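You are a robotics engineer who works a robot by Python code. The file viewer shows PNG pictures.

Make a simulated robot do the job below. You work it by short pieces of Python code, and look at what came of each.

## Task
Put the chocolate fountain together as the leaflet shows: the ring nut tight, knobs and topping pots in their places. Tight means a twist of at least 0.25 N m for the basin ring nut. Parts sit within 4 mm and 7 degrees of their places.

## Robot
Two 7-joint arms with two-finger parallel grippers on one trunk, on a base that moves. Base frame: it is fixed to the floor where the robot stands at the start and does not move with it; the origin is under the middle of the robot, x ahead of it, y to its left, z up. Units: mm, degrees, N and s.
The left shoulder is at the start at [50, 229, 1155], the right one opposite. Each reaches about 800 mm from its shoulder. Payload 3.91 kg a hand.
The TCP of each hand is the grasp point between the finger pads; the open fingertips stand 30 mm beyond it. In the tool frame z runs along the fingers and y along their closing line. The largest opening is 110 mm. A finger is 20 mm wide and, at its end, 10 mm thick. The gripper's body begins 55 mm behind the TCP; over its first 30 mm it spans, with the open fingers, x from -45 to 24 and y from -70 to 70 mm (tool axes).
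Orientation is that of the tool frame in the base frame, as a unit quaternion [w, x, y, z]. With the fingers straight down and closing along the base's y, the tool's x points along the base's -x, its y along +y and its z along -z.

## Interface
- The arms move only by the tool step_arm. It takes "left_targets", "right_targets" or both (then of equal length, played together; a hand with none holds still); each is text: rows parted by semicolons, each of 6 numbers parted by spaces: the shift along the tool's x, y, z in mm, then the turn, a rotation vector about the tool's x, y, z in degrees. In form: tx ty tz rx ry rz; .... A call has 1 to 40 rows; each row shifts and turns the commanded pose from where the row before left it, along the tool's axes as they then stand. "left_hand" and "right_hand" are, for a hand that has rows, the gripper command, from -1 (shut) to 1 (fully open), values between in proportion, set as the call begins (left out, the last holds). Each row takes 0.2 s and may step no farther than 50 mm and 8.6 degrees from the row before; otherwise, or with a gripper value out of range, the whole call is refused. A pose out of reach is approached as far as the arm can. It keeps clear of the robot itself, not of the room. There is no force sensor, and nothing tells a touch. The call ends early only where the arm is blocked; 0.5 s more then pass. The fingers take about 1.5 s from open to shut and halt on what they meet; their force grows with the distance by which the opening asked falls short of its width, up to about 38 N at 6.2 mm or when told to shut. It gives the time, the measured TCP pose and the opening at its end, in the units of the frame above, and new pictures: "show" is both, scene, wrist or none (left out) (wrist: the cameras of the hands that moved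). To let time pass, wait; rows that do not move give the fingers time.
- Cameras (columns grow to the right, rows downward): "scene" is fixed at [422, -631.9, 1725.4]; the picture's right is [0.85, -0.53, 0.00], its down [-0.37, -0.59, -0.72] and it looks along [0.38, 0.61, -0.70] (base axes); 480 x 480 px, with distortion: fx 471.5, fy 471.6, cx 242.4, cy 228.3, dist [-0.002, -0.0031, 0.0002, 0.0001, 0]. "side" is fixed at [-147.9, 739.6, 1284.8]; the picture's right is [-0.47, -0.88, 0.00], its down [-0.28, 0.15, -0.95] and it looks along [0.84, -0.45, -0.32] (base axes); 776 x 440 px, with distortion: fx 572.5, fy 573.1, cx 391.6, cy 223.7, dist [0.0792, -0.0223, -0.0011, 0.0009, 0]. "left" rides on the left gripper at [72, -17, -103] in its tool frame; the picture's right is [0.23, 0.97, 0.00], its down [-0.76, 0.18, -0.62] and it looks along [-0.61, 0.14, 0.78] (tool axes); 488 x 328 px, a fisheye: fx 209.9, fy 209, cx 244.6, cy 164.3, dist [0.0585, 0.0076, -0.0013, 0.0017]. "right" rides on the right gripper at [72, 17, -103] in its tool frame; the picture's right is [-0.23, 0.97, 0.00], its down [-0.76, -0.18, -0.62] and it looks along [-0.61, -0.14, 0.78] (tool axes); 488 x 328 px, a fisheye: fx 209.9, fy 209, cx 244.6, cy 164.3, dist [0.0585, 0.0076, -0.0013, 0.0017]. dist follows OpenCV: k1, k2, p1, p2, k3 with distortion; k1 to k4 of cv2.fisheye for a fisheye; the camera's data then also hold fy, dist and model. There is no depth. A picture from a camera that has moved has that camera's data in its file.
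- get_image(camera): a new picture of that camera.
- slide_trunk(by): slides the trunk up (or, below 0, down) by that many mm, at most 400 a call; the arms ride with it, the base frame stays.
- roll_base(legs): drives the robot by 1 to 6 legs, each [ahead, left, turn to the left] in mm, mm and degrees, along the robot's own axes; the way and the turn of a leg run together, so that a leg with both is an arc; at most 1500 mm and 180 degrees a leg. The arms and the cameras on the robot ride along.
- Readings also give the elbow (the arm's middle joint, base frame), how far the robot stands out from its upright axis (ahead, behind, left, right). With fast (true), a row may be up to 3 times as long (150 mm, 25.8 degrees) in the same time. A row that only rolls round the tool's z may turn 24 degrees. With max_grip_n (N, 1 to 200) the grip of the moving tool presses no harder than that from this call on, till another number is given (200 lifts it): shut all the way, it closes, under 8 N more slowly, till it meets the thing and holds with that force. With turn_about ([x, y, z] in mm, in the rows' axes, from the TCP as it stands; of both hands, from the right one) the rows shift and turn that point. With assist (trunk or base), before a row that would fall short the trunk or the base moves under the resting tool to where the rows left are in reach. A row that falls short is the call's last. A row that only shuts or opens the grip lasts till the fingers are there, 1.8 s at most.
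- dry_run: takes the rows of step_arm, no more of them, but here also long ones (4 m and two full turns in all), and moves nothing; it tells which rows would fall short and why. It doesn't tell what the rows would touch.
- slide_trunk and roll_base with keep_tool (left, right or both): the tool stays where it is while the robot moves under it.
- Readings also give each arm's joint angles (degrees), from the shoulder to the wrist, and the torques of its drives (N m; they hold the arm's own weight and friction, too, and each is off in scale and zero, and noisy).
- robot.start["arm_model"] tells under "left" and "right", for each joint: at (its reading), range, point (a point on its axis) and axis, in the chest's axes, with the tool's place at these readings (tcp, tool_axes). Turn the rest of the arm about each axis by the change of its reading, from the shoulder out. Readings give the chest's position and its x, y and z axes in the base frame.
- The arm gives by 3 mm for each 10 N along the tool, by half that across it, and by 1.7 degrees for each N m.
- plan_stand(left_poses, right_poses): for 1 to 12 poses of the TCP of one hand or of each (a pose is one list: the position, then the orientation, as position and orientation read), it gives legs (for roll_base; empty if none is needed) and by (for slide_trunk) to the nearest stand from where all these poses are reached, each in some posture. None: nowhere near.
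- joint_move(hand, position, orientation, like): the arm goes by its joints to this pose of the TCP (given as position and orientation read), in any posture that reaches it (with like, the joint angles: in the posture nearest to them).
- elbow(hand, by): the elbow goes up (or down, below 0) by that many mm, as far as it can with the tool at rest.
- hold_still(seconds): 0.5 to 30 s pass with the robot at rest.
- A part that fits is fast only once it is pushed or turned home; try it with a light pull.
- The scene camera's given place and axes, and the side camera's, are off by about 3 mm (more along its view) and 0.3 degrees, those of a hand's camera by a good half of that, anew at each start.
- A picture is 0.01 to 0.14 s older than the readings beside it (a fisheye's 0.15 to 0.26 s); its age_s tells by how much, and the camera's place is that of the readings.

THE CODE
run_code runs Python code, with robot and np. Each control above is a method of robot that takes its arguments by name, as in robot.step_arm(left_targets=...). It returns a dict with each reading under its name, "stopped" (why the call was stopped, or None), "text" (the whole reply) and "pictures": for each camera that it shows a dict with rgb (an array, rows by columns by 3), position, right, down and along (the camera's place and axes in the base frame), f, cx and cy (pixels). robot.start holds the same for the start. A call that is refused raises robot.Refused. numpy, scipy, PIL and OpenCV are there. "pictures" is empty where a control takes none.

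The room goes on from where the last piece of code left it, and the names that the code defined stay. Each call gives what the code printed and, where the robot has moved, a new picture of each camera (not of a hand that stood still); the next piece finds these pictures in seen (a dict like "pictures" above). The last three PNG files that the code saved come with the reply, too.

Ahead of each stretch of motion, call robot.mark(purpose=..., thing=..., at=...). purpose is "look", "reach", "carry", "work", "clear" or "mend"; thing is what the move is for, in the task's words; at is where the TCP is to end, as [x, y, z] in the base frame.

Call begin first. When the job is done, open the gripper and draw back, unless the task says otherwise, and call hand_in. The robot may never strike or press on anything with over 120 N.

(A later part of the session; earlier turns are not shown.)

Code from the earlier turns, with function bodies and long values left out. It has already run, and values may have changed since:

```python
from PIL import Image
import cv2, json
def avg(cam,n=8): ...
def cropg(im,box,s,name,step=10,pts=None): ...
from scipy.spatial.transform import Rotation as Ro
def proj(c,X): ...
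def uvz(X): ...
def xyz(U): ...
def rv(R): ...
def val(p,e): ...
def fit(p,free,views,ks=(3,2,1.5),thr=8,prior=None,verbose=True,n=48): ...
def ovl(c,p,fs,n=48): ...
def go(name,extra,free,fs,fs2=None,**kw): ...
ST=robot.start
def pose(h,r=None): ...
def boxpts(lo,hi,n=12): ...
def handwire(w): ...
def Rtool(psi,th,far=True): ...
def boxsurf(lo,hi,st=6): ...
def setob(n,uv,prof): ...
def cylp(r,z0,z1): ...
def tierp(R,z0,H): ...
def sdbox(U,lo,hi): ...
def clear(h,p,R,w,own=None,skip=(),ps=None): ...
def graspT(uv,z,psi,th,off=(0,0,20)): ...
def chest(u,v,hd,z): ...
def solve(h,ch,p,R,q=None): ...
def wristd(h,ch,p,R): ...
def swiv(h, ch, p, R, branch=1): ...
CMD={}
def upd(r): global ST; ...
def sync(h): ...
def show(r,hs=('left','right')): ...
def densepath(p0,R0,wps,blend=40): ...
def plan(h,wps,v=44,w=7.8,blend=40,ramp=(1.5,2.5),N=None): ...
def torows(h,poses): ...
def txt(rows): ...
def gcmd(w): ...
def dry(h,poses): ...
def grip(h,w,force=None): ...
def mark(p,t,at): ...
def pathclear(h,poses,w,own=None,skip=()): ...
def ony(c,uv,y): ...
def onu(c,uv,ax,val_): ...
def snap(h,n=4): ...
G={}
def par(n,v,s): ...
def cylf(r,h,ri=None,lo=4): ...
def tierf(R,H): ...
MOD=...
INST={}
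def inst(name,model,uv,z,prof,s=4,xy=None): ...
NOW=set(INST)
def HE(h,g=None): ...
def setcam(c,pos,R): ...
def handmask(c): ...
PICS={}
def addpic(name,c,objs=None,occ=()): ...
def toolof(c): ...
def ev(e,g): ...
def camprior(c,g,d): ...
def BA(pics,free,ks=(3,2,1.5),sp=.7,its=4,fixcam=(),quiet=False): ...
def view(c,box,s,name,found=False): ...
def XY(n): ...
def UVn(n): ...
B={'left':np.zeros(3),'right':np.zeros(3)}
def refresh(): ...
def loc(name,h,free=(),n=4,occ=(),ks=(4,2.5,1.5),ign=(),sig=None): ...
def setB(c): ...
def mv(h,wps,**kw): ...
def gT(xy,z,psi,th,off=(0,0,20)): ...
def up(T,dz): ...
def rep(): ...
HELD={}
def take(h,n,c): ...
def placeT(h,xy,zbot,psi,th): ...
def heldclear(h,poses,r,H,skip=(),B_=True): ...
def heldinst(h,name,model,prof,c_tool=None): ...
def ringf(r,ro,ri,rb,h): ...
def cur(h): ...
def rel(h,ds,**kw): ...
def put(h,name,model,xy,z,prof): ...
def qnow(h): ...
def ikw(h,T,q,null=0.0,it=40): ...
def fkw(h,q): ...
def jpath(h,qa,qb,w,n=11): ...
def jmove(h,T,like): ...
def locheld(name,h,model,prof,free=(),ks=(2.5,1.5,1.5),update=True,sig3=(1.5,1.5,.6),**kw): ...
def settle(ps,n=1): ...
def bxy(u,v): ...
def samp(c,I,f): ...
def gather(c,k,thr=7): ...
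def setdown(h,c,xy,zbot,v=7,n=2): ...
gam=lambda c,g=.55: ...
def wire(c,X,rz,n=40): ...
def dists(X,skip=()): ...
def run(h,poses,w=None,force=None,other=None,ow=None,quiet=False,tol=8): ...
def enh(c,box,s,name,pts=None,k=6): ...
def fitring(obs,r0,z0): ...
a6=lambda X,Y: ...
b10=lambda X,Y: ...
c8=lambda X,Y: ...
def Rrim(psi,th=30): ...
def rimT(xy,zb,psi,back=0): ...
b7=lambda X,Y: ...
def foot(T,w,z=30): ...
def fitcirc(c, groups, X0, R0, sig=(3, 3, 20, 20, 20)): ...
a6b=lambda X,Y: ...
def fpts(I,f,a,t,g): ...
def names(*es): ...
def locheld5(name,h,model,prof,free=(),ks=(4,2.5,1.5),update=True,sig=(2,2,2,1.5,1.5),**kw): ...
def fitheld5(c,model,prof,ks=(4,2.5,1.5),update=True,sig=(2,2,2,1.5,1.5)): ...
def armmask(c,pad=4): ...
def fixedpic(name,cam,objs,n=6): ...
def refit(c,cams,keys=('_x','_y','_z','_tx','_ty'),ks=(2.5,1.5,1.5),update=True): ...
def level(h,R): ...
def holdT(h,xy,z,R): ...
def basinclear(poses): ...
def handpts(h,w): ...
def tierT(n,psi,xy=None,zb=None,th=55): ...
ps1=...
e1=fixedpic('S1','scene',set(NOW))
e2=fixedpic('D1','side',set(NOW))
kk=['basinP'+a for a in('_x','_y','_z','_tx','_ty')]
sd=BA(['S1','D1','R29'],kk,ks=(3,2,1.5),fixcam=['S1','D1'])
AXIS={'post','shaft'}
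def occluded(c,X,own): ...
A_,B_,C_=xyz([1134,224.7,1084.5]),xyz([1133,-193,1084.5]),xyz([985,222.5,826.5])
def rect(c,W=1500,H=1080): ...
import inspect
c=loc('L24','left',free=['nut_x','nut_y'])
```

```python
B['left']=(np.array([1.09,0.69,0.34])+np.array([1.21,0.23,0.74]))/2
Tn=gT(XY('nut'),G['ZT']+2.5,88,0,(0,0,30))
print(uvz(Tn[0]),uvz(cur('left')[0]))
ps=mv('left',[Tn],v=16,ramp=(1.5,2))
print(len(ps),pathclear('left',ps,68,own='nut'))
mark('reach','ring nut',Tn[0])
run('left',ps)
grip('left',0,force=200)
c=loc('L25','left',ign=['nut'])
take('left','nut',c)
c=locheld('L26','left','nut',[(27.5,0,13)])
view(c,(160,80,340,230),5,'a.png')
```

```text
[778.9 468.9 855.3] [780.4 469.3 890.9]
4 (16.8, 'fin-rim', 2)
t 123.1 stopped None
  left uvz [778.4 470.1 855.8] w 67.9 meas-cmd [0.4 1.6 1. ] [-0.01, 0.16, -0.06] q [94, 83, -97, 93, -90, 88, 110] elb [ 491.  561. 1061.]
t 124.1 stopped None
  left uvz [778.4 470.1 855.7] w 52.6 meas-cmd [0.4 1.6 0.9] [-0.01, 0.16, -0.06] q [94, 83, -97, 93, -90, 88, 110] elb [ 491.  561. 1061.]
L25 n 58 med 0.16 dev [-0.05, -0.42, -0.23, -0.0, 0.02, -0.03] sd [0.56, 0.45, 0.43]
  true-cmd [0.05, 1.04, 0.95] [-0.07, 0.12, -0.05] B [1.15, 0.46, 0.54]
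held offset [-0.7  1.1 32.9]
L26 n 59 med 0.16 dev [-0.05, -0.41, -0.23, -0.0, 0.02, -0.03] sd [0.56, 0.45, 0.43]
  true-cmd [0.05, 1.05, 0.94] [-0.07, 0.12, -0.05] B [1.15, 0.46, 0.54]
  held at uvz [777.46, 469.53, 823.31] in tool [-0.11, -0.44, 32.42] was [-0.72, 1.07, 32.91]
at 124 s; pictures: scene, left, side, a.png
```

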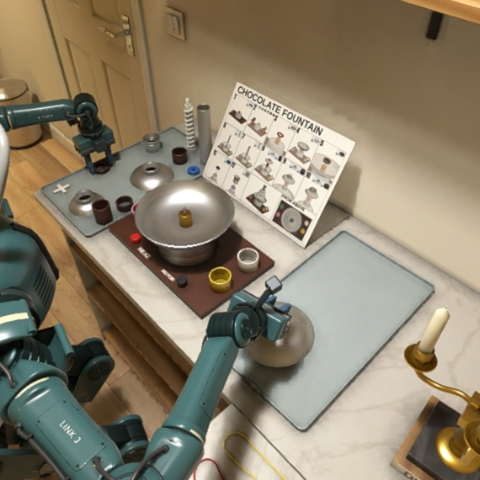

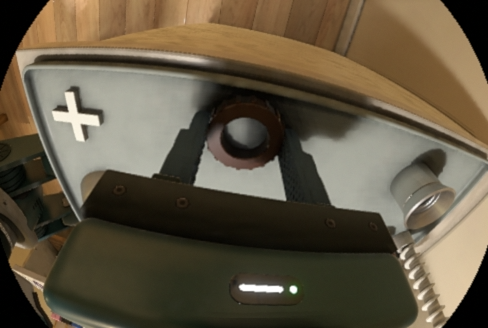

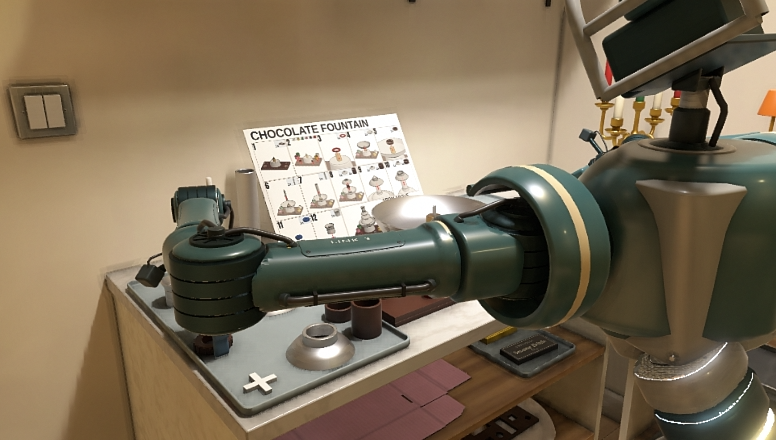

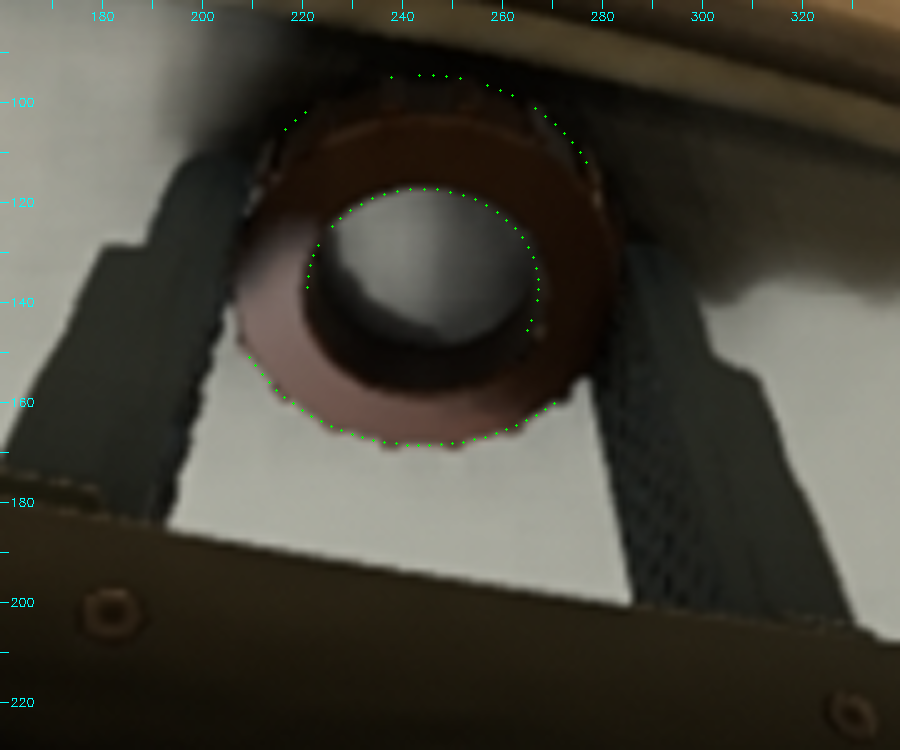

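```python
P=XY('post')
HELD['left']['ax']=np.array([0,0,-1.])
p0,R0=cur('left')
for psi in (88,80,70):
    T=placeT('left',P,951,psi,0)
    ps=mv('left',[(p0+[0,0,75],R0),(p0*.55+T[0]*.45+[0,0,0])*[1,1,0]+[0,0,1015] and None] if False else [(p0+[0,0,80],R0),(np.r_[(p0*.6+T[0]*.4)[:2],1018],T[1]),up(T,32),T],v=44,blend=45)
    print(psi,len(ps),heldclear('left',ps,27.5,12),pathclear('left',ps,53))
    print(dry('left',ps))
```

```text
88 15 [(3.3, 'rim', 0), (45.9, 'rim', 1), (84.2, 'rim', 2), (96.8, 'tierM', 3), (99.9, 'tierM', 4), (113.4, 'tierM', 5), (120.5, 'spL', 6), (83.6, 'basinP', 7), (48.0, 'basinP', 8), (34.3, 'basinP', 9), (33.9, 'basinP', 10), (28.6, 'post', 11), (16.7, 'post', 12), (9.6, 'basinP', 13), (1.0, 'basinP', 14)] (2.9, 'fin-basinP', 14)
every row is in reach
80 15 [(3.3, 'rim', 0), (45.9, 'rim', 1), (84.2, 'rim', 2), (96.8, 'tierM', 3), (99.9, 'tierM', 4), (113.4, 'tierM', 5), (120.5, 'spL', 6), (83.7, 'basinP', 7), (48.0, 'basinP', 8), (34.3, 'basinP', 9), (33.9, 'basinP', 10), (28.7, 'post', 11), (16.7, 'post', 12), (9.6, 'basinP', 13), (1.0, 'basinP', 14)] (2.9, 'fin-basinP', 14)
every row is in reach
70 15 [(3.3, 'rim', 0), (45.9, 'rim', 1), (84.2, 'rim', 2), (96.8, 'tierM', 3), (100.0, 'tierM', 4), (113.4, 'tierM', 5), (120.5, 'spL', 6), (83.7, 'basinP', 7), (48.0, 'basinP', 8), (34.3, 'basinP', 9), (33.9, 'basinP', 10), (28.7, 'post', 11), (16.7, 'post', 12), (9.6, 'basinP', 13), (1.0, 'basinP', 14)] (2.9, 'fin-basinP', 14)
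every row is in reach
at 124 s; pictures: scene, side
```

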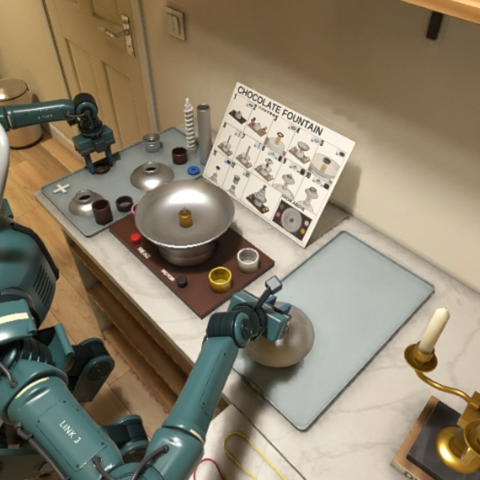

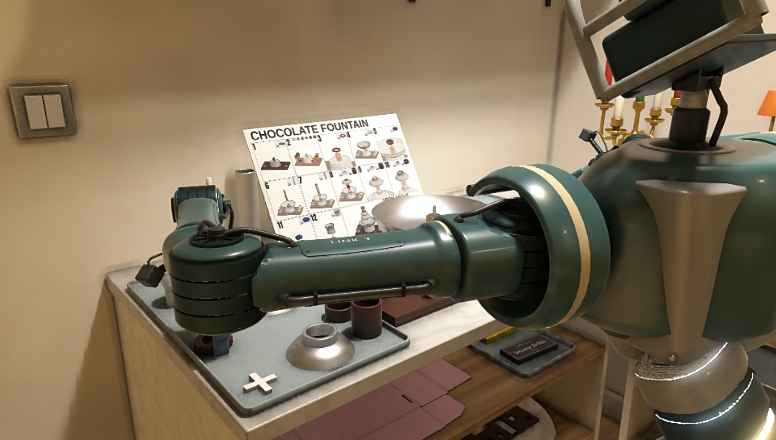

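```python
T=placeT('left',P,950,84,0)
ps=mv('left',[(p0+[0,0,80],R0),(np.r_[(p0*.6+T[0]*.4)[:2],1018],T[1]),up(T,34),T],v=44,blend=45,ramp=(1.5,3))
mark('carry','ring nut',placeT('left',P,909,84,0)[0])
r=run('left',settle(ps,1))
print(r['text'])
c=locheld('L27','left','nut',[(27.5,0,13)])
print('post uv',UVn('post'))
view(c,(160,80,340,230),5,'a.png')
cr=snap('right',4); Image.fromarray(cr['rgb']).resize((976,656),Image.BICUBIC).save('b.png')
```

```text
t 127.4 stopped None
  left uvz [768.1  16.3 982.3] w 52.6 meas-cmd [ 0.6 -1.   0.4] [-0.08, -0.08, 0.13] q [106, 20, -92, 83, -75, 95, 160] elb [ 675.  298. 1140.]
time_s: 127.4
left_position: [750.0, 166.5, 982.3]
left_orientation: [0.001, 0.673, 0.74, 0.0]
left_grip_width: 52.6
left_joint angles: [106.3, 19.5, -91.9, 83.0, -75.2, 95.4, 159.5]
left_joint torques: [14.24, 0.98, 5.51, -1.16, 0.01, 0.03, 0.01]
left_elbow: [603.1, 424.8, 1139.8]
right_position: [782.6, -175.2, 939.0]
right_orientation: [-0.093, 0.869, 0.178, 0.452]
right_grip_width: 24.5
right_joint angles: [110.3, 77.3, -114.2, 118.5, -114.4, 33.0, 32.3]
right_joint torques: [9.74, -2.52, 6.79, -0.35, -0.11, -0.68, -0.25]
right_elbow: [399.8, -412.8, 1078.1]
left joints allow a turn about the tool's z of: [330.0, -10.0]
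trunk travel left (down, up): [-277.0, 226.0]
robot x, y, heading: [263.4, 110.0, -0.1]
stands out: [554.0, 295.0, 374.0, 593.0]
chest position: [264.4, 113.2, 1054.9]
chest axes: [[1.0, -0.0016, 0.0], [0.0016, 1.0, 0.0], [0.0, 0.0, 1.0]]
L27 n 40 med 0.47 dev [0.13, 1.32, 0.79, 0.06, -0.02, 0.0] sd [0.43, 0.43, 0.28]
  true-cmd [1.08, 1.04, 1.19] [-0.0, -0.09, 0.1] B [1.15, 0.46, 0.54]
  held at uvz [768.84, 18.47, 950.81] in tool [0.2, -0.22, 32.26] was [-0.11, -0.44, 32.42]
post uv [768.5  17.6]
at 127 s; pictures: scene, left, side, a.png, b.png
```

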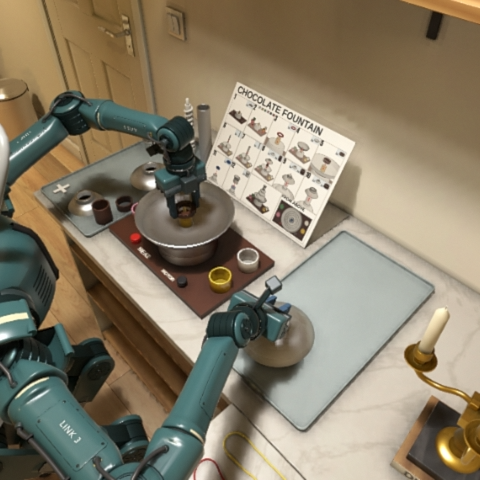

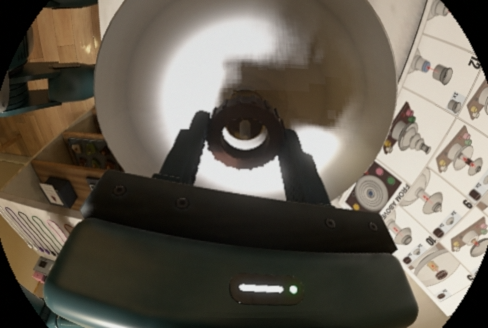

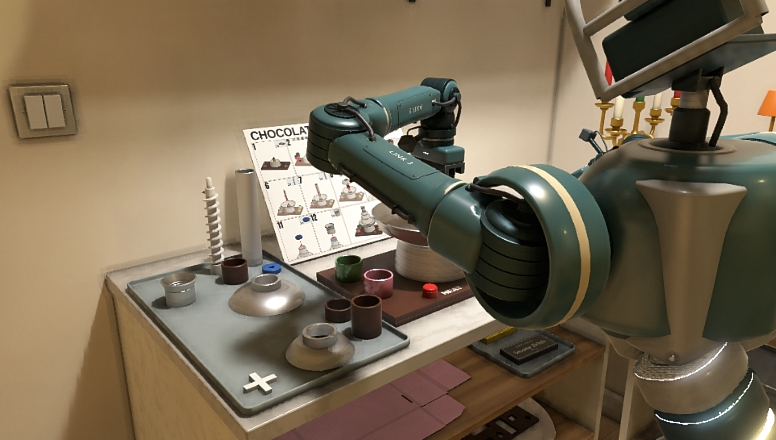

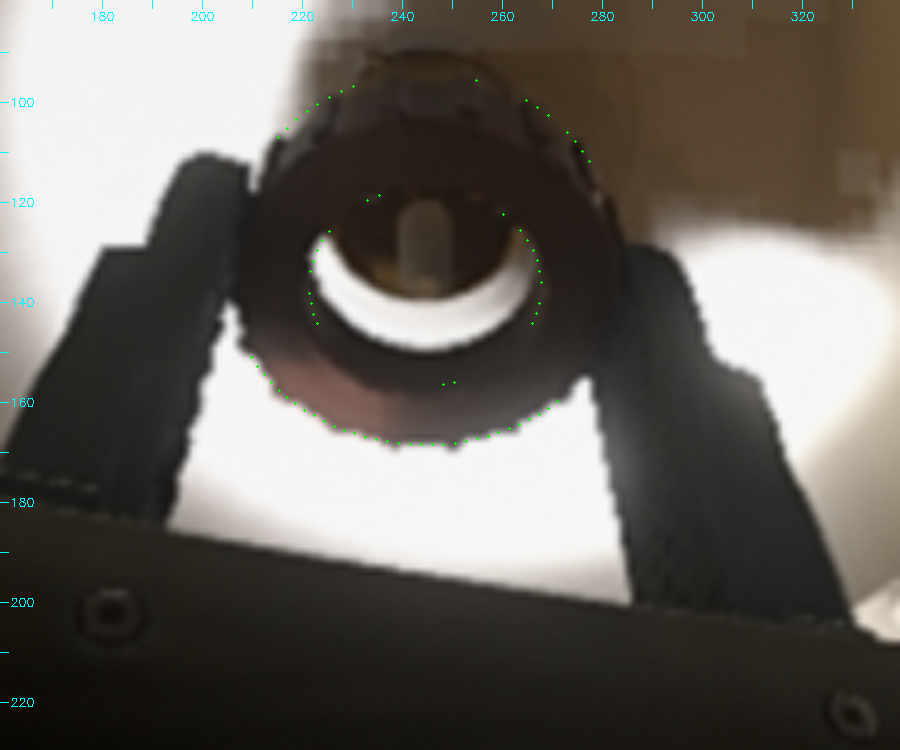

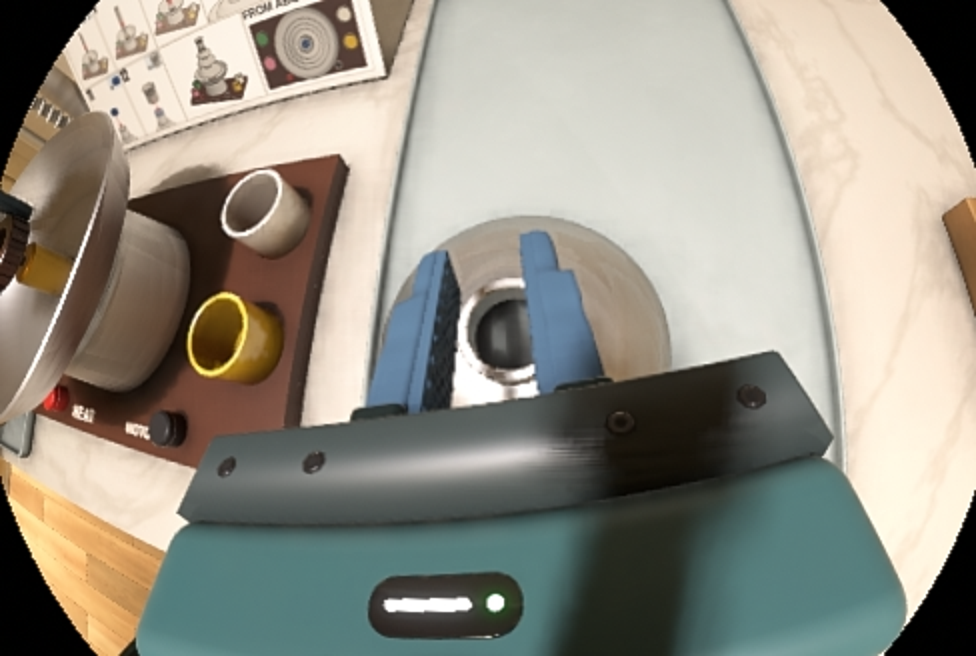

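```python
c=PICS['L27']
W=wire(c,[*P,0],[(15.8,943),(13.8,945),(4.08,945),(4.08,961),(15.8,909)],n=60)
W2=wire(c,c['heldX'],[(16,0),(16,12.1)],n=60)
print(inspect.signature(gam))
im=gam(c,.5) if not isinstance(gam(c,.5),dict) else gam(c,.5)['rgb']
cropg(im,(205,80,285,172),10,'a.png',pts=W+W2)
cropg(im,(205,80,285,172),10,'b.png')
```

```text
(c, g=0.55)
at 127 s; pictures: a.png, b.png
```

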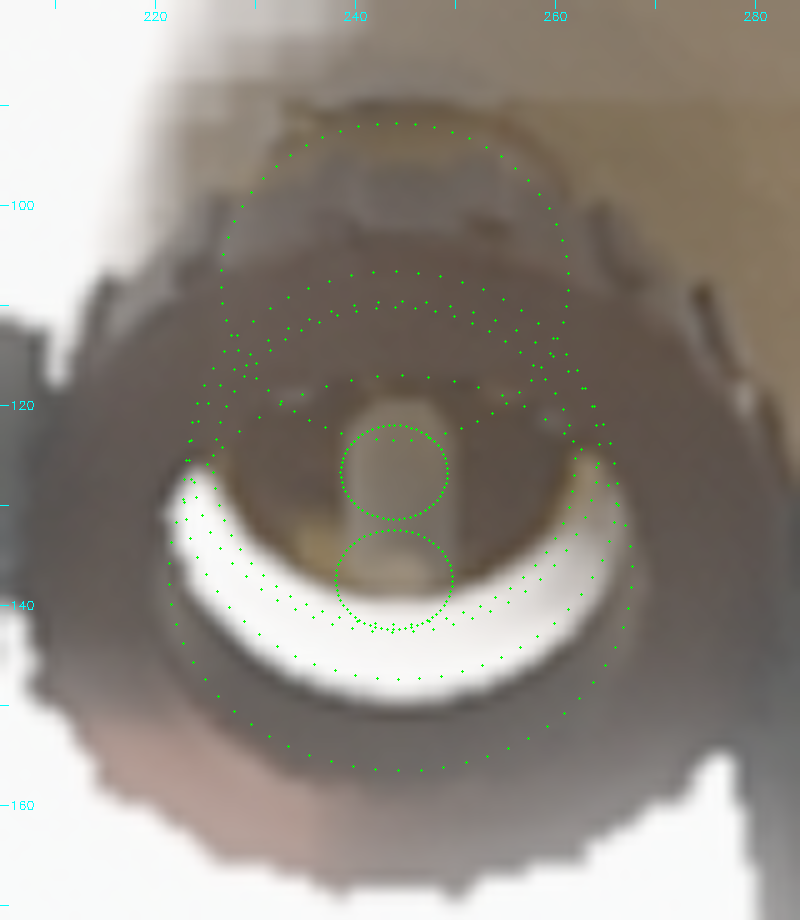

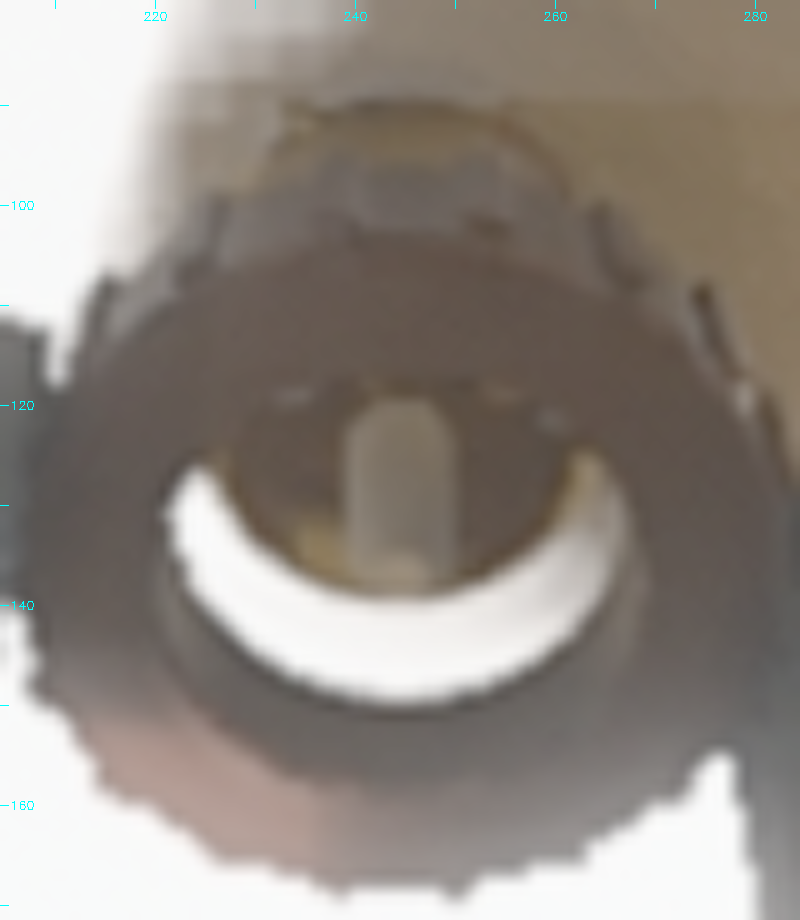

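```python
def dev(h):
    p,R=pose(h); return uvz(p-CMD[h][0]),np.degrees(rv(CMD[h][1].T@R))
def tq(h): return np.array(ST[h+'_joint torques'])
HELD['left']['o']=np.array([-0.25,-0.3,32.4])
d=xyz([0.3,1.8,0])
ps=rel('left',[d+[0,0,-2],d+[0,0,-11]],v=4,blend=2,ramp=(1.2,1.2))
print(len(ps))
r=run('left',settle(ps,1),tol=20); print(dev('left'),tq('left'))
c=snap('left',4); c['ign']={'basinP'}
cropg(gam(c,.5),(205,80,285,172),10,'a.png')
cr=snap('right',4); cropg(cr['rgb'],(0,80,70,180),9,'b.png')
```

```text
5
t 128.7 stopped None
  left uvz [768.4  18.7 971.6] w 52.6 meas-cmd [ 0.4 -0.5  0.7] [0.0, 0.0, -0.03] q [105, 20, -92, 84, -76, 94, 160] elb [ 675.  304. 1132.]
(array([ 0.3, -0.5,  0.7]), array([0., 0., 0.])) [13.4  1.8  4.9 -1.5 -0.3  0.4  0. ]
at 129 s; pictures: scene, left, side, a.png, b.png
```

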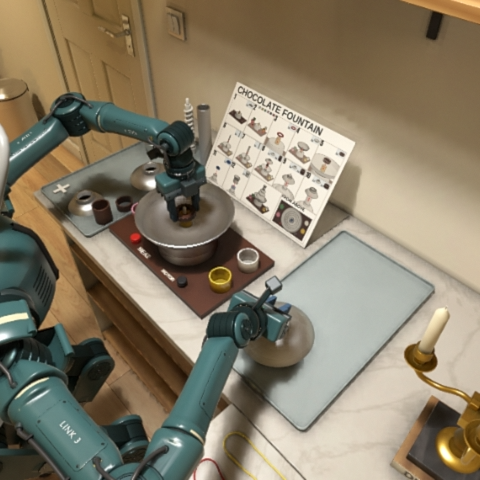

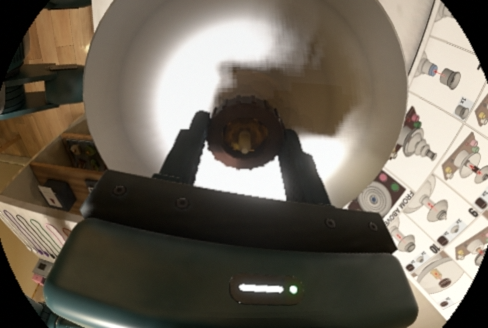

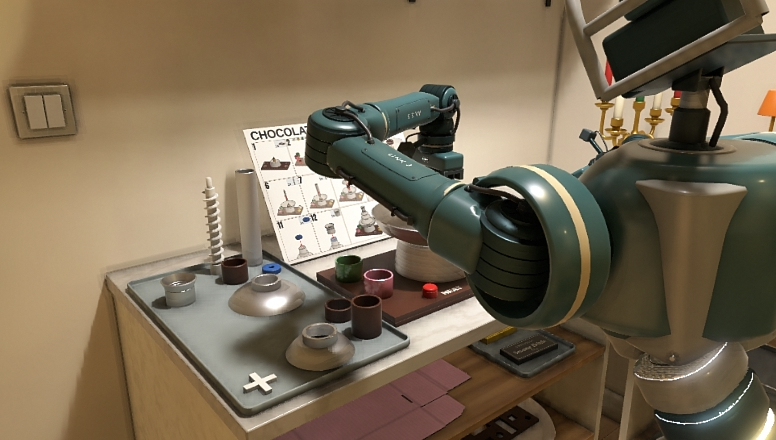

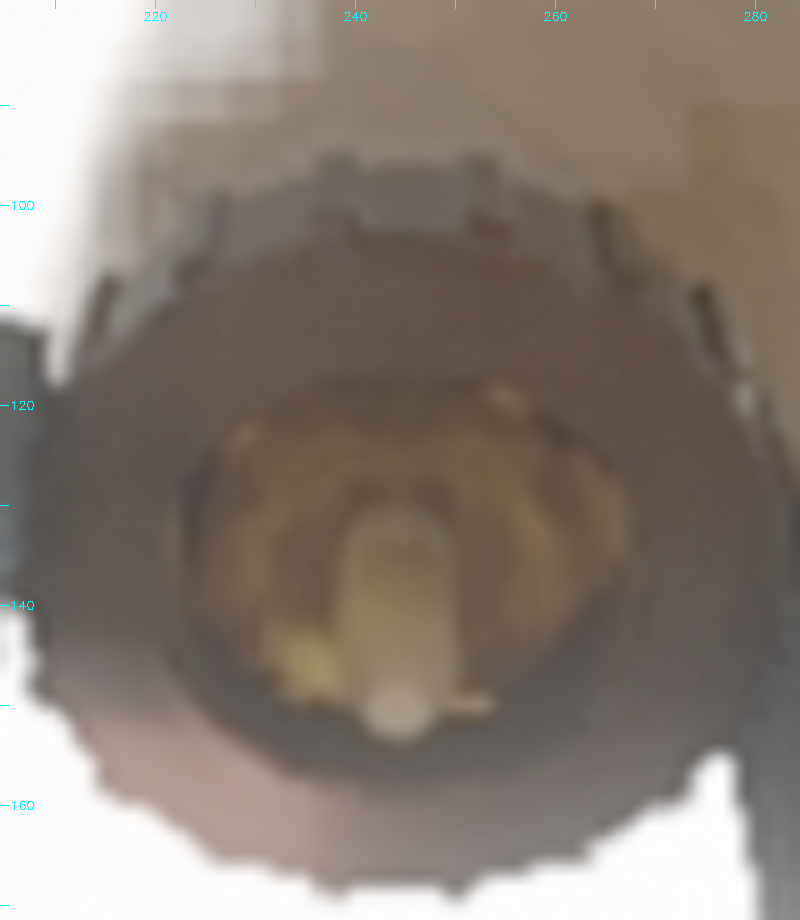

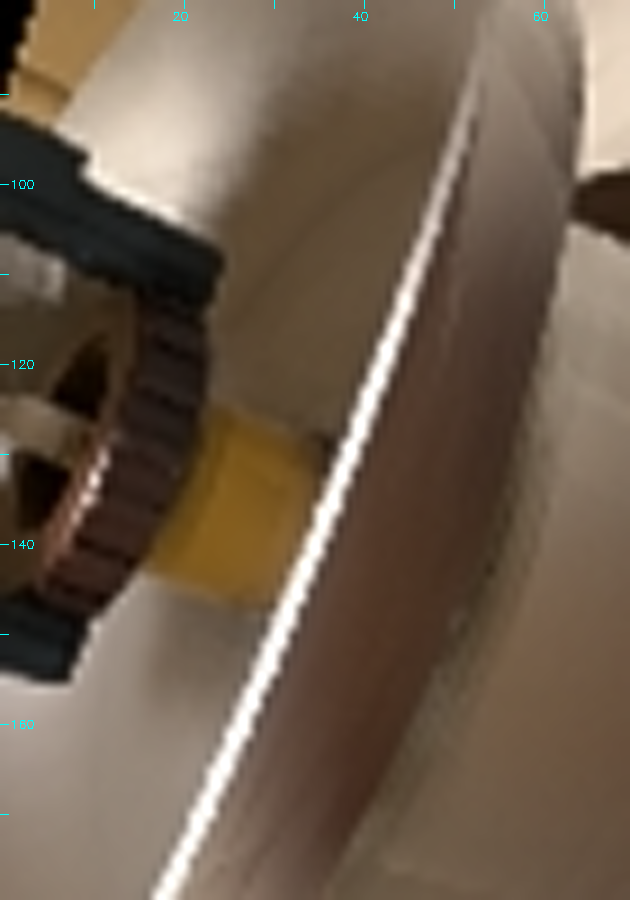

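```python
def nutz(): return pose('left')[0][2]-32.4
for i in range(5):
    step=min(8,CMD['left'][0][2]-32.4-907)
    if step<1: break
    ps=rel('left',[[0,0,-step]],v=4.1,ramp=(.6,.6))
    r=run('left',ps,tol=20,quiet=True); d,a=dev('left')
    print(len(ps),r['time_s'],'nut z %.1f'%nutz(),d,a.round(2),tq('left'),ST['left_grip_width'])
    if d[2]>2.0: break
c=snap('left',4)
cropg(gam(c,.5),(195,80,295,180),8,'a.png')
cr=snap('right',4); cropg(cr['rgb'],(0,80,70,180),9,'b.png')
```

```text
3 129.7 nut z 930.3 [ 0.2 -0.7 -0.2] [-0.1  0.1 -0.1] [13.6  1.   5.4 -1.2 -0.1  0.   0. ] 52.6
3 130.5 nut z 922.3 [ 1.  -0.9 -0.2] [ 0.   0.  -0.1] [13.8  0.4  5.2 -1.2 -0.1  0.2 -0. ] 52.6
3 131.3 nut z 915.3 [ 0.8 -1.4  0.8] [-0.1 -0.1 -0.1] [12.4  1.1  4.7 -1.6 -0.4  0.1 -0.1] 52.6
3 132.1 nut z 915.3 [ 0.8 -1.4  8.3] [-0.1 -0.1 -0.1] [ 6.  -0.2  0.6 -0.6 -0.3 -0.1 -0. ] 52.6
at 132 s; pictures: scene, left, side, a.png, b.png
```

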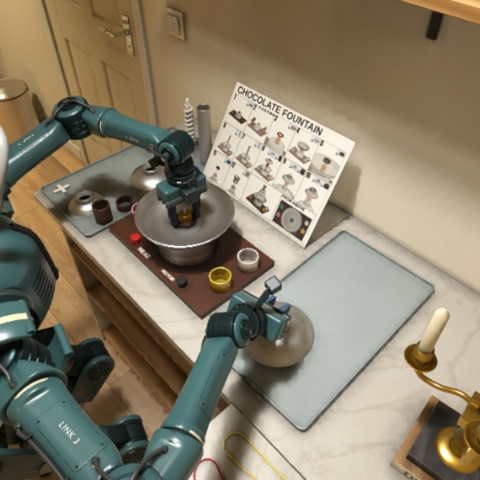

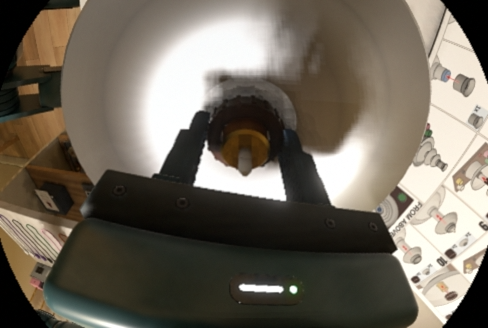

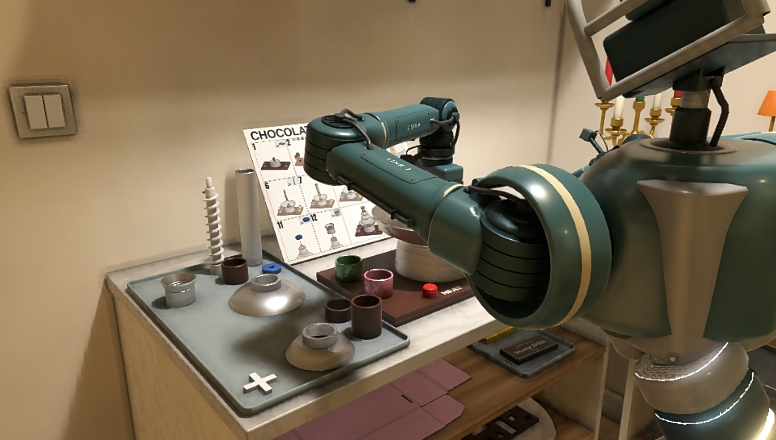

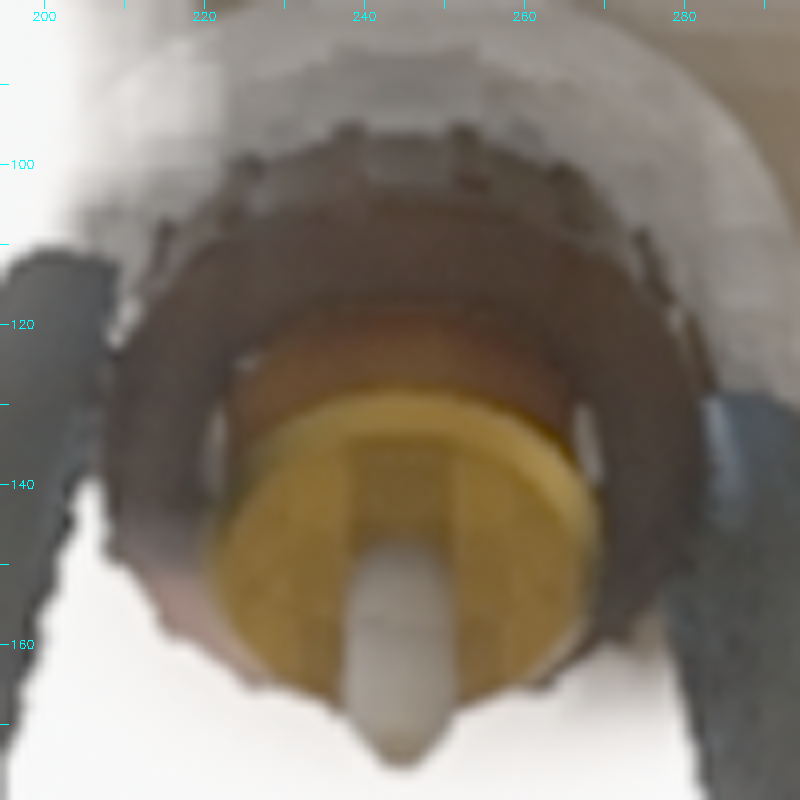

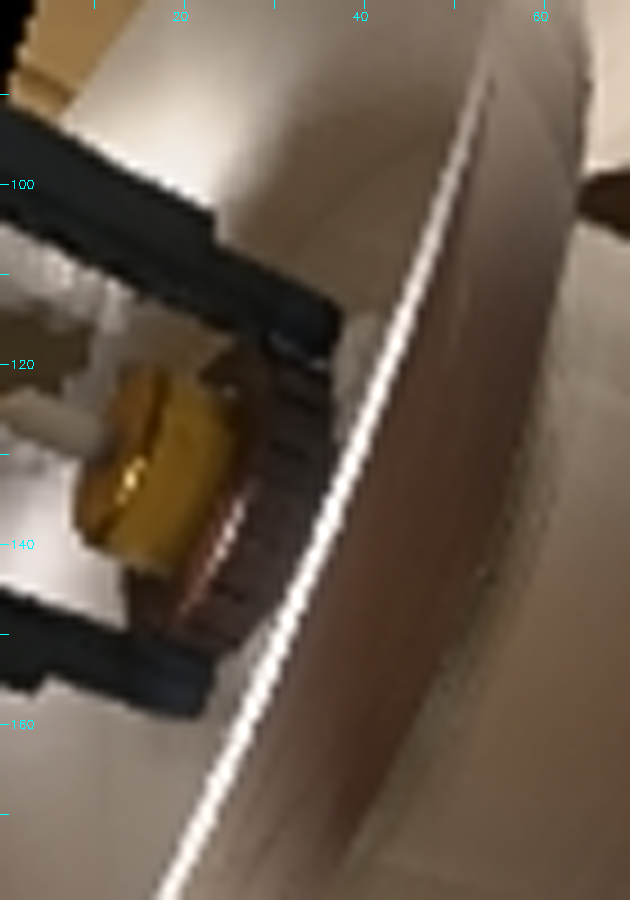

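```python
def roll(h,deg,dp=(0,0,0),step=24):
    n=int(np.ceil(abs(deg)/step-1e-9)); p,R=CMD[h]
    return [(p+np.array(dp,float)*(i+1)/n,R@Ro.from_rotvec([0,0,np.radians(deg*(i+1)/n)]).as_matrix()) for i in range(n)]
TURN=0
def turn(deg,dp=(0,0,0),step=23.9):
    global TURN
    r=run('left',roll('left',deg,dp,step),tol=20,quiet=True); TURN+=deg; d,a=dev('left')
    print(r['time_s'],'turn',TURN,'nut z %.1f'%nutz(),'dev',d,a.round(2),'tq',ST['left_joint torques'],'q7',ST['left_joint angles'][6],'w',ST['left_grip_width'])
    return d,a
mark('work','ring nut',placeT('left',P,909,84,0)[0])
turn(115,xyz([0.4,-0.8,3.0]))
c=snap('left',4)
cropg(gam(c,.5),(195,80,295,180),8,'a.png')
```

```text
133.5 turn 115 nut z 915.1 dev [-0.3 -1.5  5.1] [ 0.   0.  -0.2] tq [9.16, 0.86, 2.71, -0.97, -0.64, -0.4, -0.08] q7 45.9 w 52.6
at 134 s; pictures: scene, left, side, a.png
```

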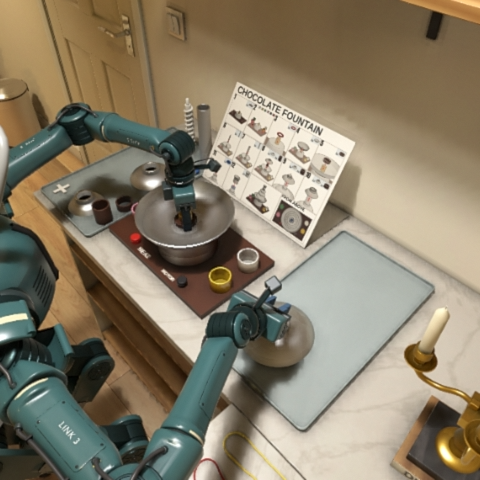

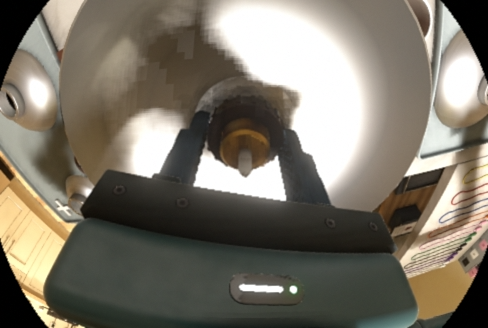

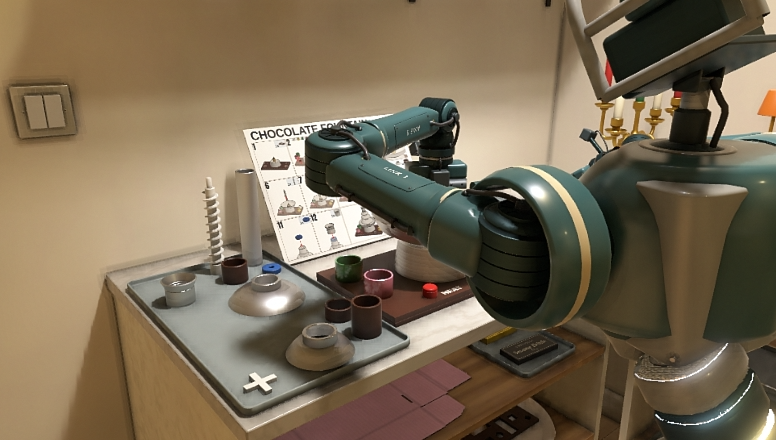

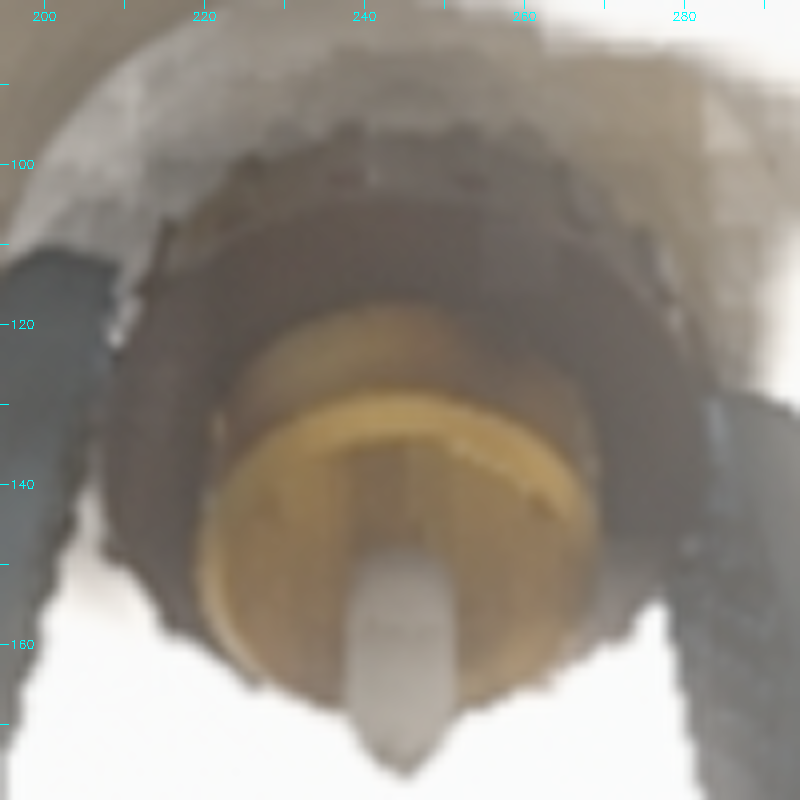

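```python
for dg in (95,):
    d,a=turn(dg,xyz([0,-0.5,0]))
c=snap('left',4)
cropg(gam(c,.5),(195,80,295,180),8,'a.png')
```

```text
134.8 turn 210 nut z 914.6 dev [-0.2 -1.   4.6] [-0.1 -0.1 -0.4] tq [9.51, -0.11, 3.16, -0.6, -0.35, -0.5, -0.09] q7 -48.5 w 52.6
at 135 s; pictures: scene, left, side, a.png
```

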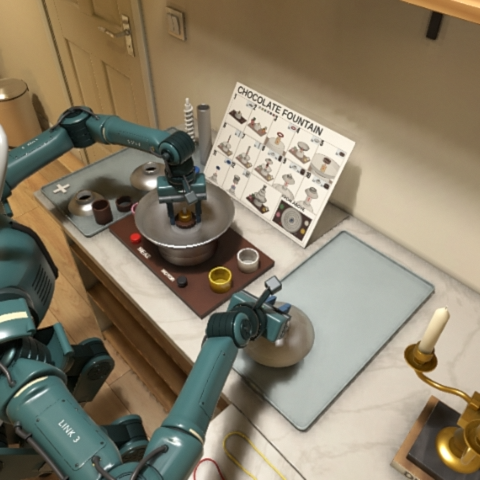

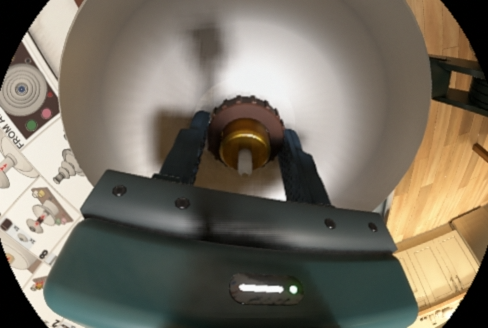

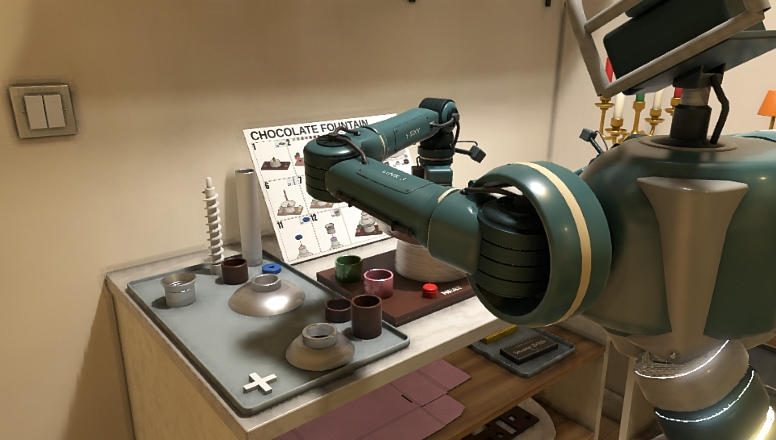

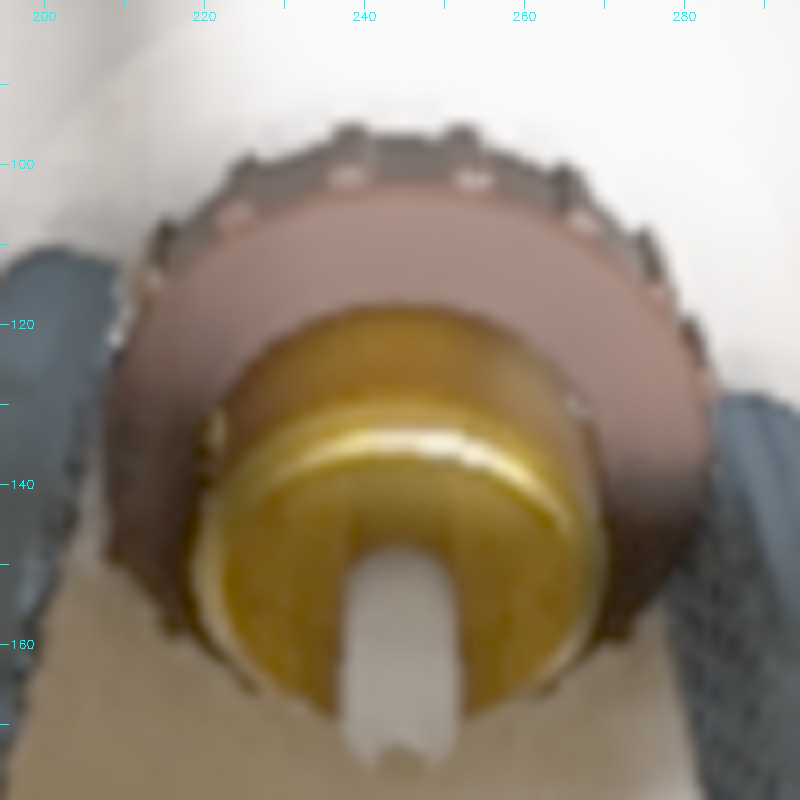

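```python
d,a=turn(116,xyz([0,-0.3,0]))
c=snap('left',4)
cropg(gam(c,.5),(195,80,295,190),8,'a.png')
cr=snap('right',4); cropg(cr['rgb'],(0,80,70,180),9,'b.png')
print(ST['text'])
```

```text
136.2 turn 326 nut z 914.6 dev [-0.2  0.5  4.6] [ 0.1 -0.1 -0.3] tq [10.55, -0.15, 3.7, -0.52, -0.44, -0.35, -0.08] q7 -164.4 w 52.6
time_s: 136.2
left_position: [749.8, 168.3, 947.0]
left_orientation: [0.001, 0.426, 0.905, -0.001]
left_grip_width: 52.6
left_joint angles: [94.4, 20.1, -82.1, 85.3, -86.6, 99.7, -164.4]
left_joint torques: [10.55, -0.15, 3.7, -0.52, -0.44, -0.35, -0.08]
left_elbow: [611.4, 432.8, 1084.7]
right_position: [780.3, -177.4, 940.1]
right_orientation: [-0.092, 0.869, 0.178, 0.453]
right_grip_width: 24.5
right_joint angles: [109.9, 77.3, -114.4, 118.6, -115.1, 32.6, 32.7]
right_joint torques: [9.82, -3.02, 6.78, -0.2, -0.12, -0.65, -0.24]
right_elbow: [396.5, -413.8, 1081.3]
left joints allow a turn about the tool's z of: [0.0, -340.0]
trunk travel left (down, up): [-277.0, 226.0]
robot x, y, heading: [263.4, 110.0, -0.1]
stands out: [553.0, 295.0, 380.0, 593.0]
chest position: [264.1, 113.5, 1059.4]
chest axes: [[1.0, -0.0016, 0.0009], [0.0016, 1.0, 0.0], [-0.0009, 0.0, 1.0]]
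at 136 s; pictures: scene, left, side, a.png, b.png
```

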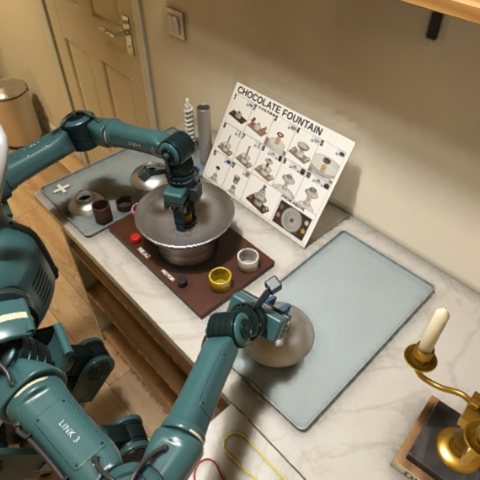

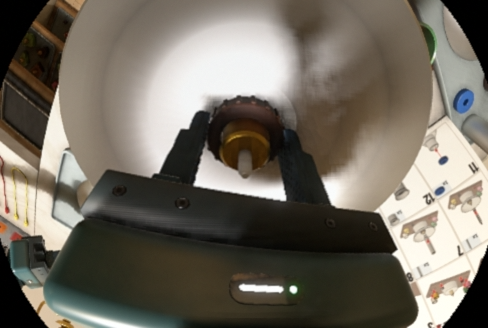

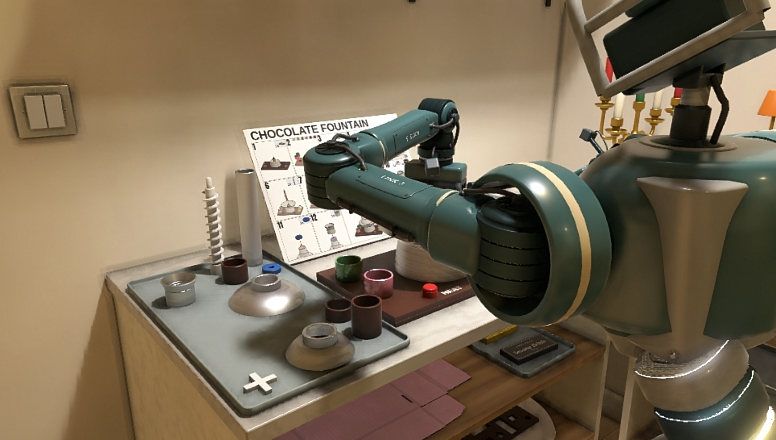

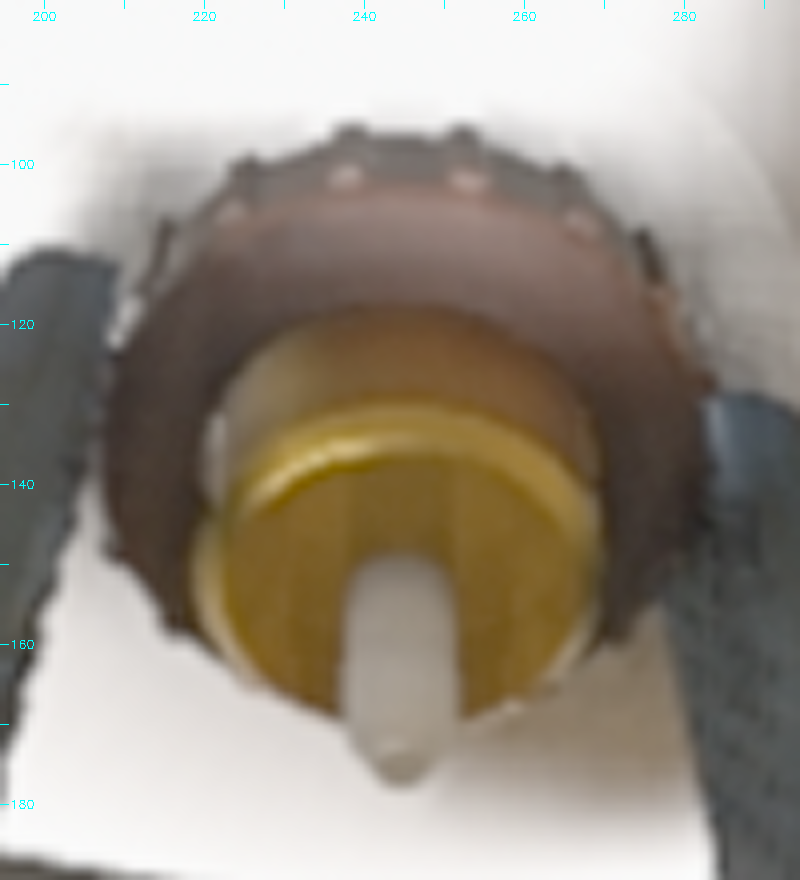

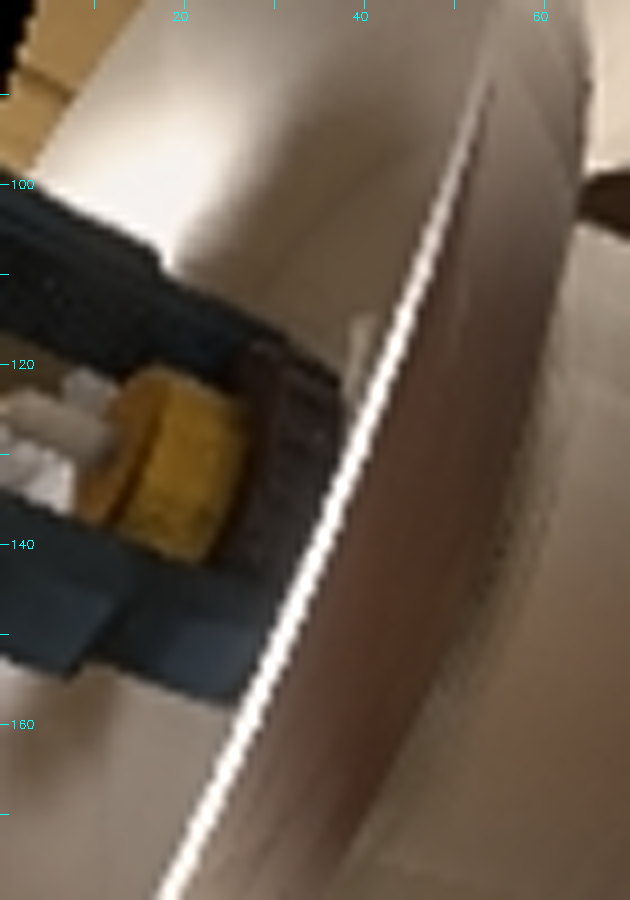

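```python
def rewind(deg,w=64,force=16):
    d,a=dev('left'); dp=xyz(d*[.6,.6,1]); p,R=CMD['left']
    ps=[(p+dp*.7,R),(p+dp,R)]
    n=int(np.ceil(deg/23.9)); ps+=[(p+dp,R@Ro.from_rotvec([0,0,-np.radians(deg*(i+1)/n)]).as_matrix()) for i in range(n)]
    run('left',ps,w=w,tol=20); grip('left',0,force=force)
rewind(326)
c=snap('left',4)
cropg(gam(c,.5),(195,80,295,190),8,'a.png')
for dg in (71,71):
    d,a=turn(dg,[0,0,-.8])
    if a[2]<-0.7 or ST['left_joint torques'][6]<-0.25: break
c=snap('left',4)
cropg(gam(c,.5),(195,80,295,190),8,'b.png')
```

```text
t 139.9 stopped None
  left uvz [768.3  17.5 947.4] w 63.7 meas-cmd [ 0.1 -0.4  0.4] [0.01, -0.16, 0.29] q [105, 20, -95, 85, -76, 91, 160] elb [ 676.  304. 1128.]
t 141.0 stopped None
  left uvz [768.2  17.3 948.1] w 53.1 meas-cmd [-0.  -0.6  1.1] [-0.08, -0.08, -0.03] q [105, 20, -95, 85, -76, 91, 160] elb [ 676.  304. 1128.]
142.1 turn 397 nut z 915.4 dev [-0.3 -0.5  1.6] [0.  0.  0.2] tq [12.64, 0.4, 5.2, -0.8, -0.01, -0.03, -0.05] q7 89.4 w 53.1
143.1 turn 468 nut z 914.4 dev [-0.4 -1.1  1.4] [-0.1 -0.1 -0. ] tq [12.7, -0.32, 5.28, -1.15, -0.32, -0.41, -0.09] q7 18.8 w 53.1
at 143 s; pictures: scene, left, side, a.png, b.png
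```

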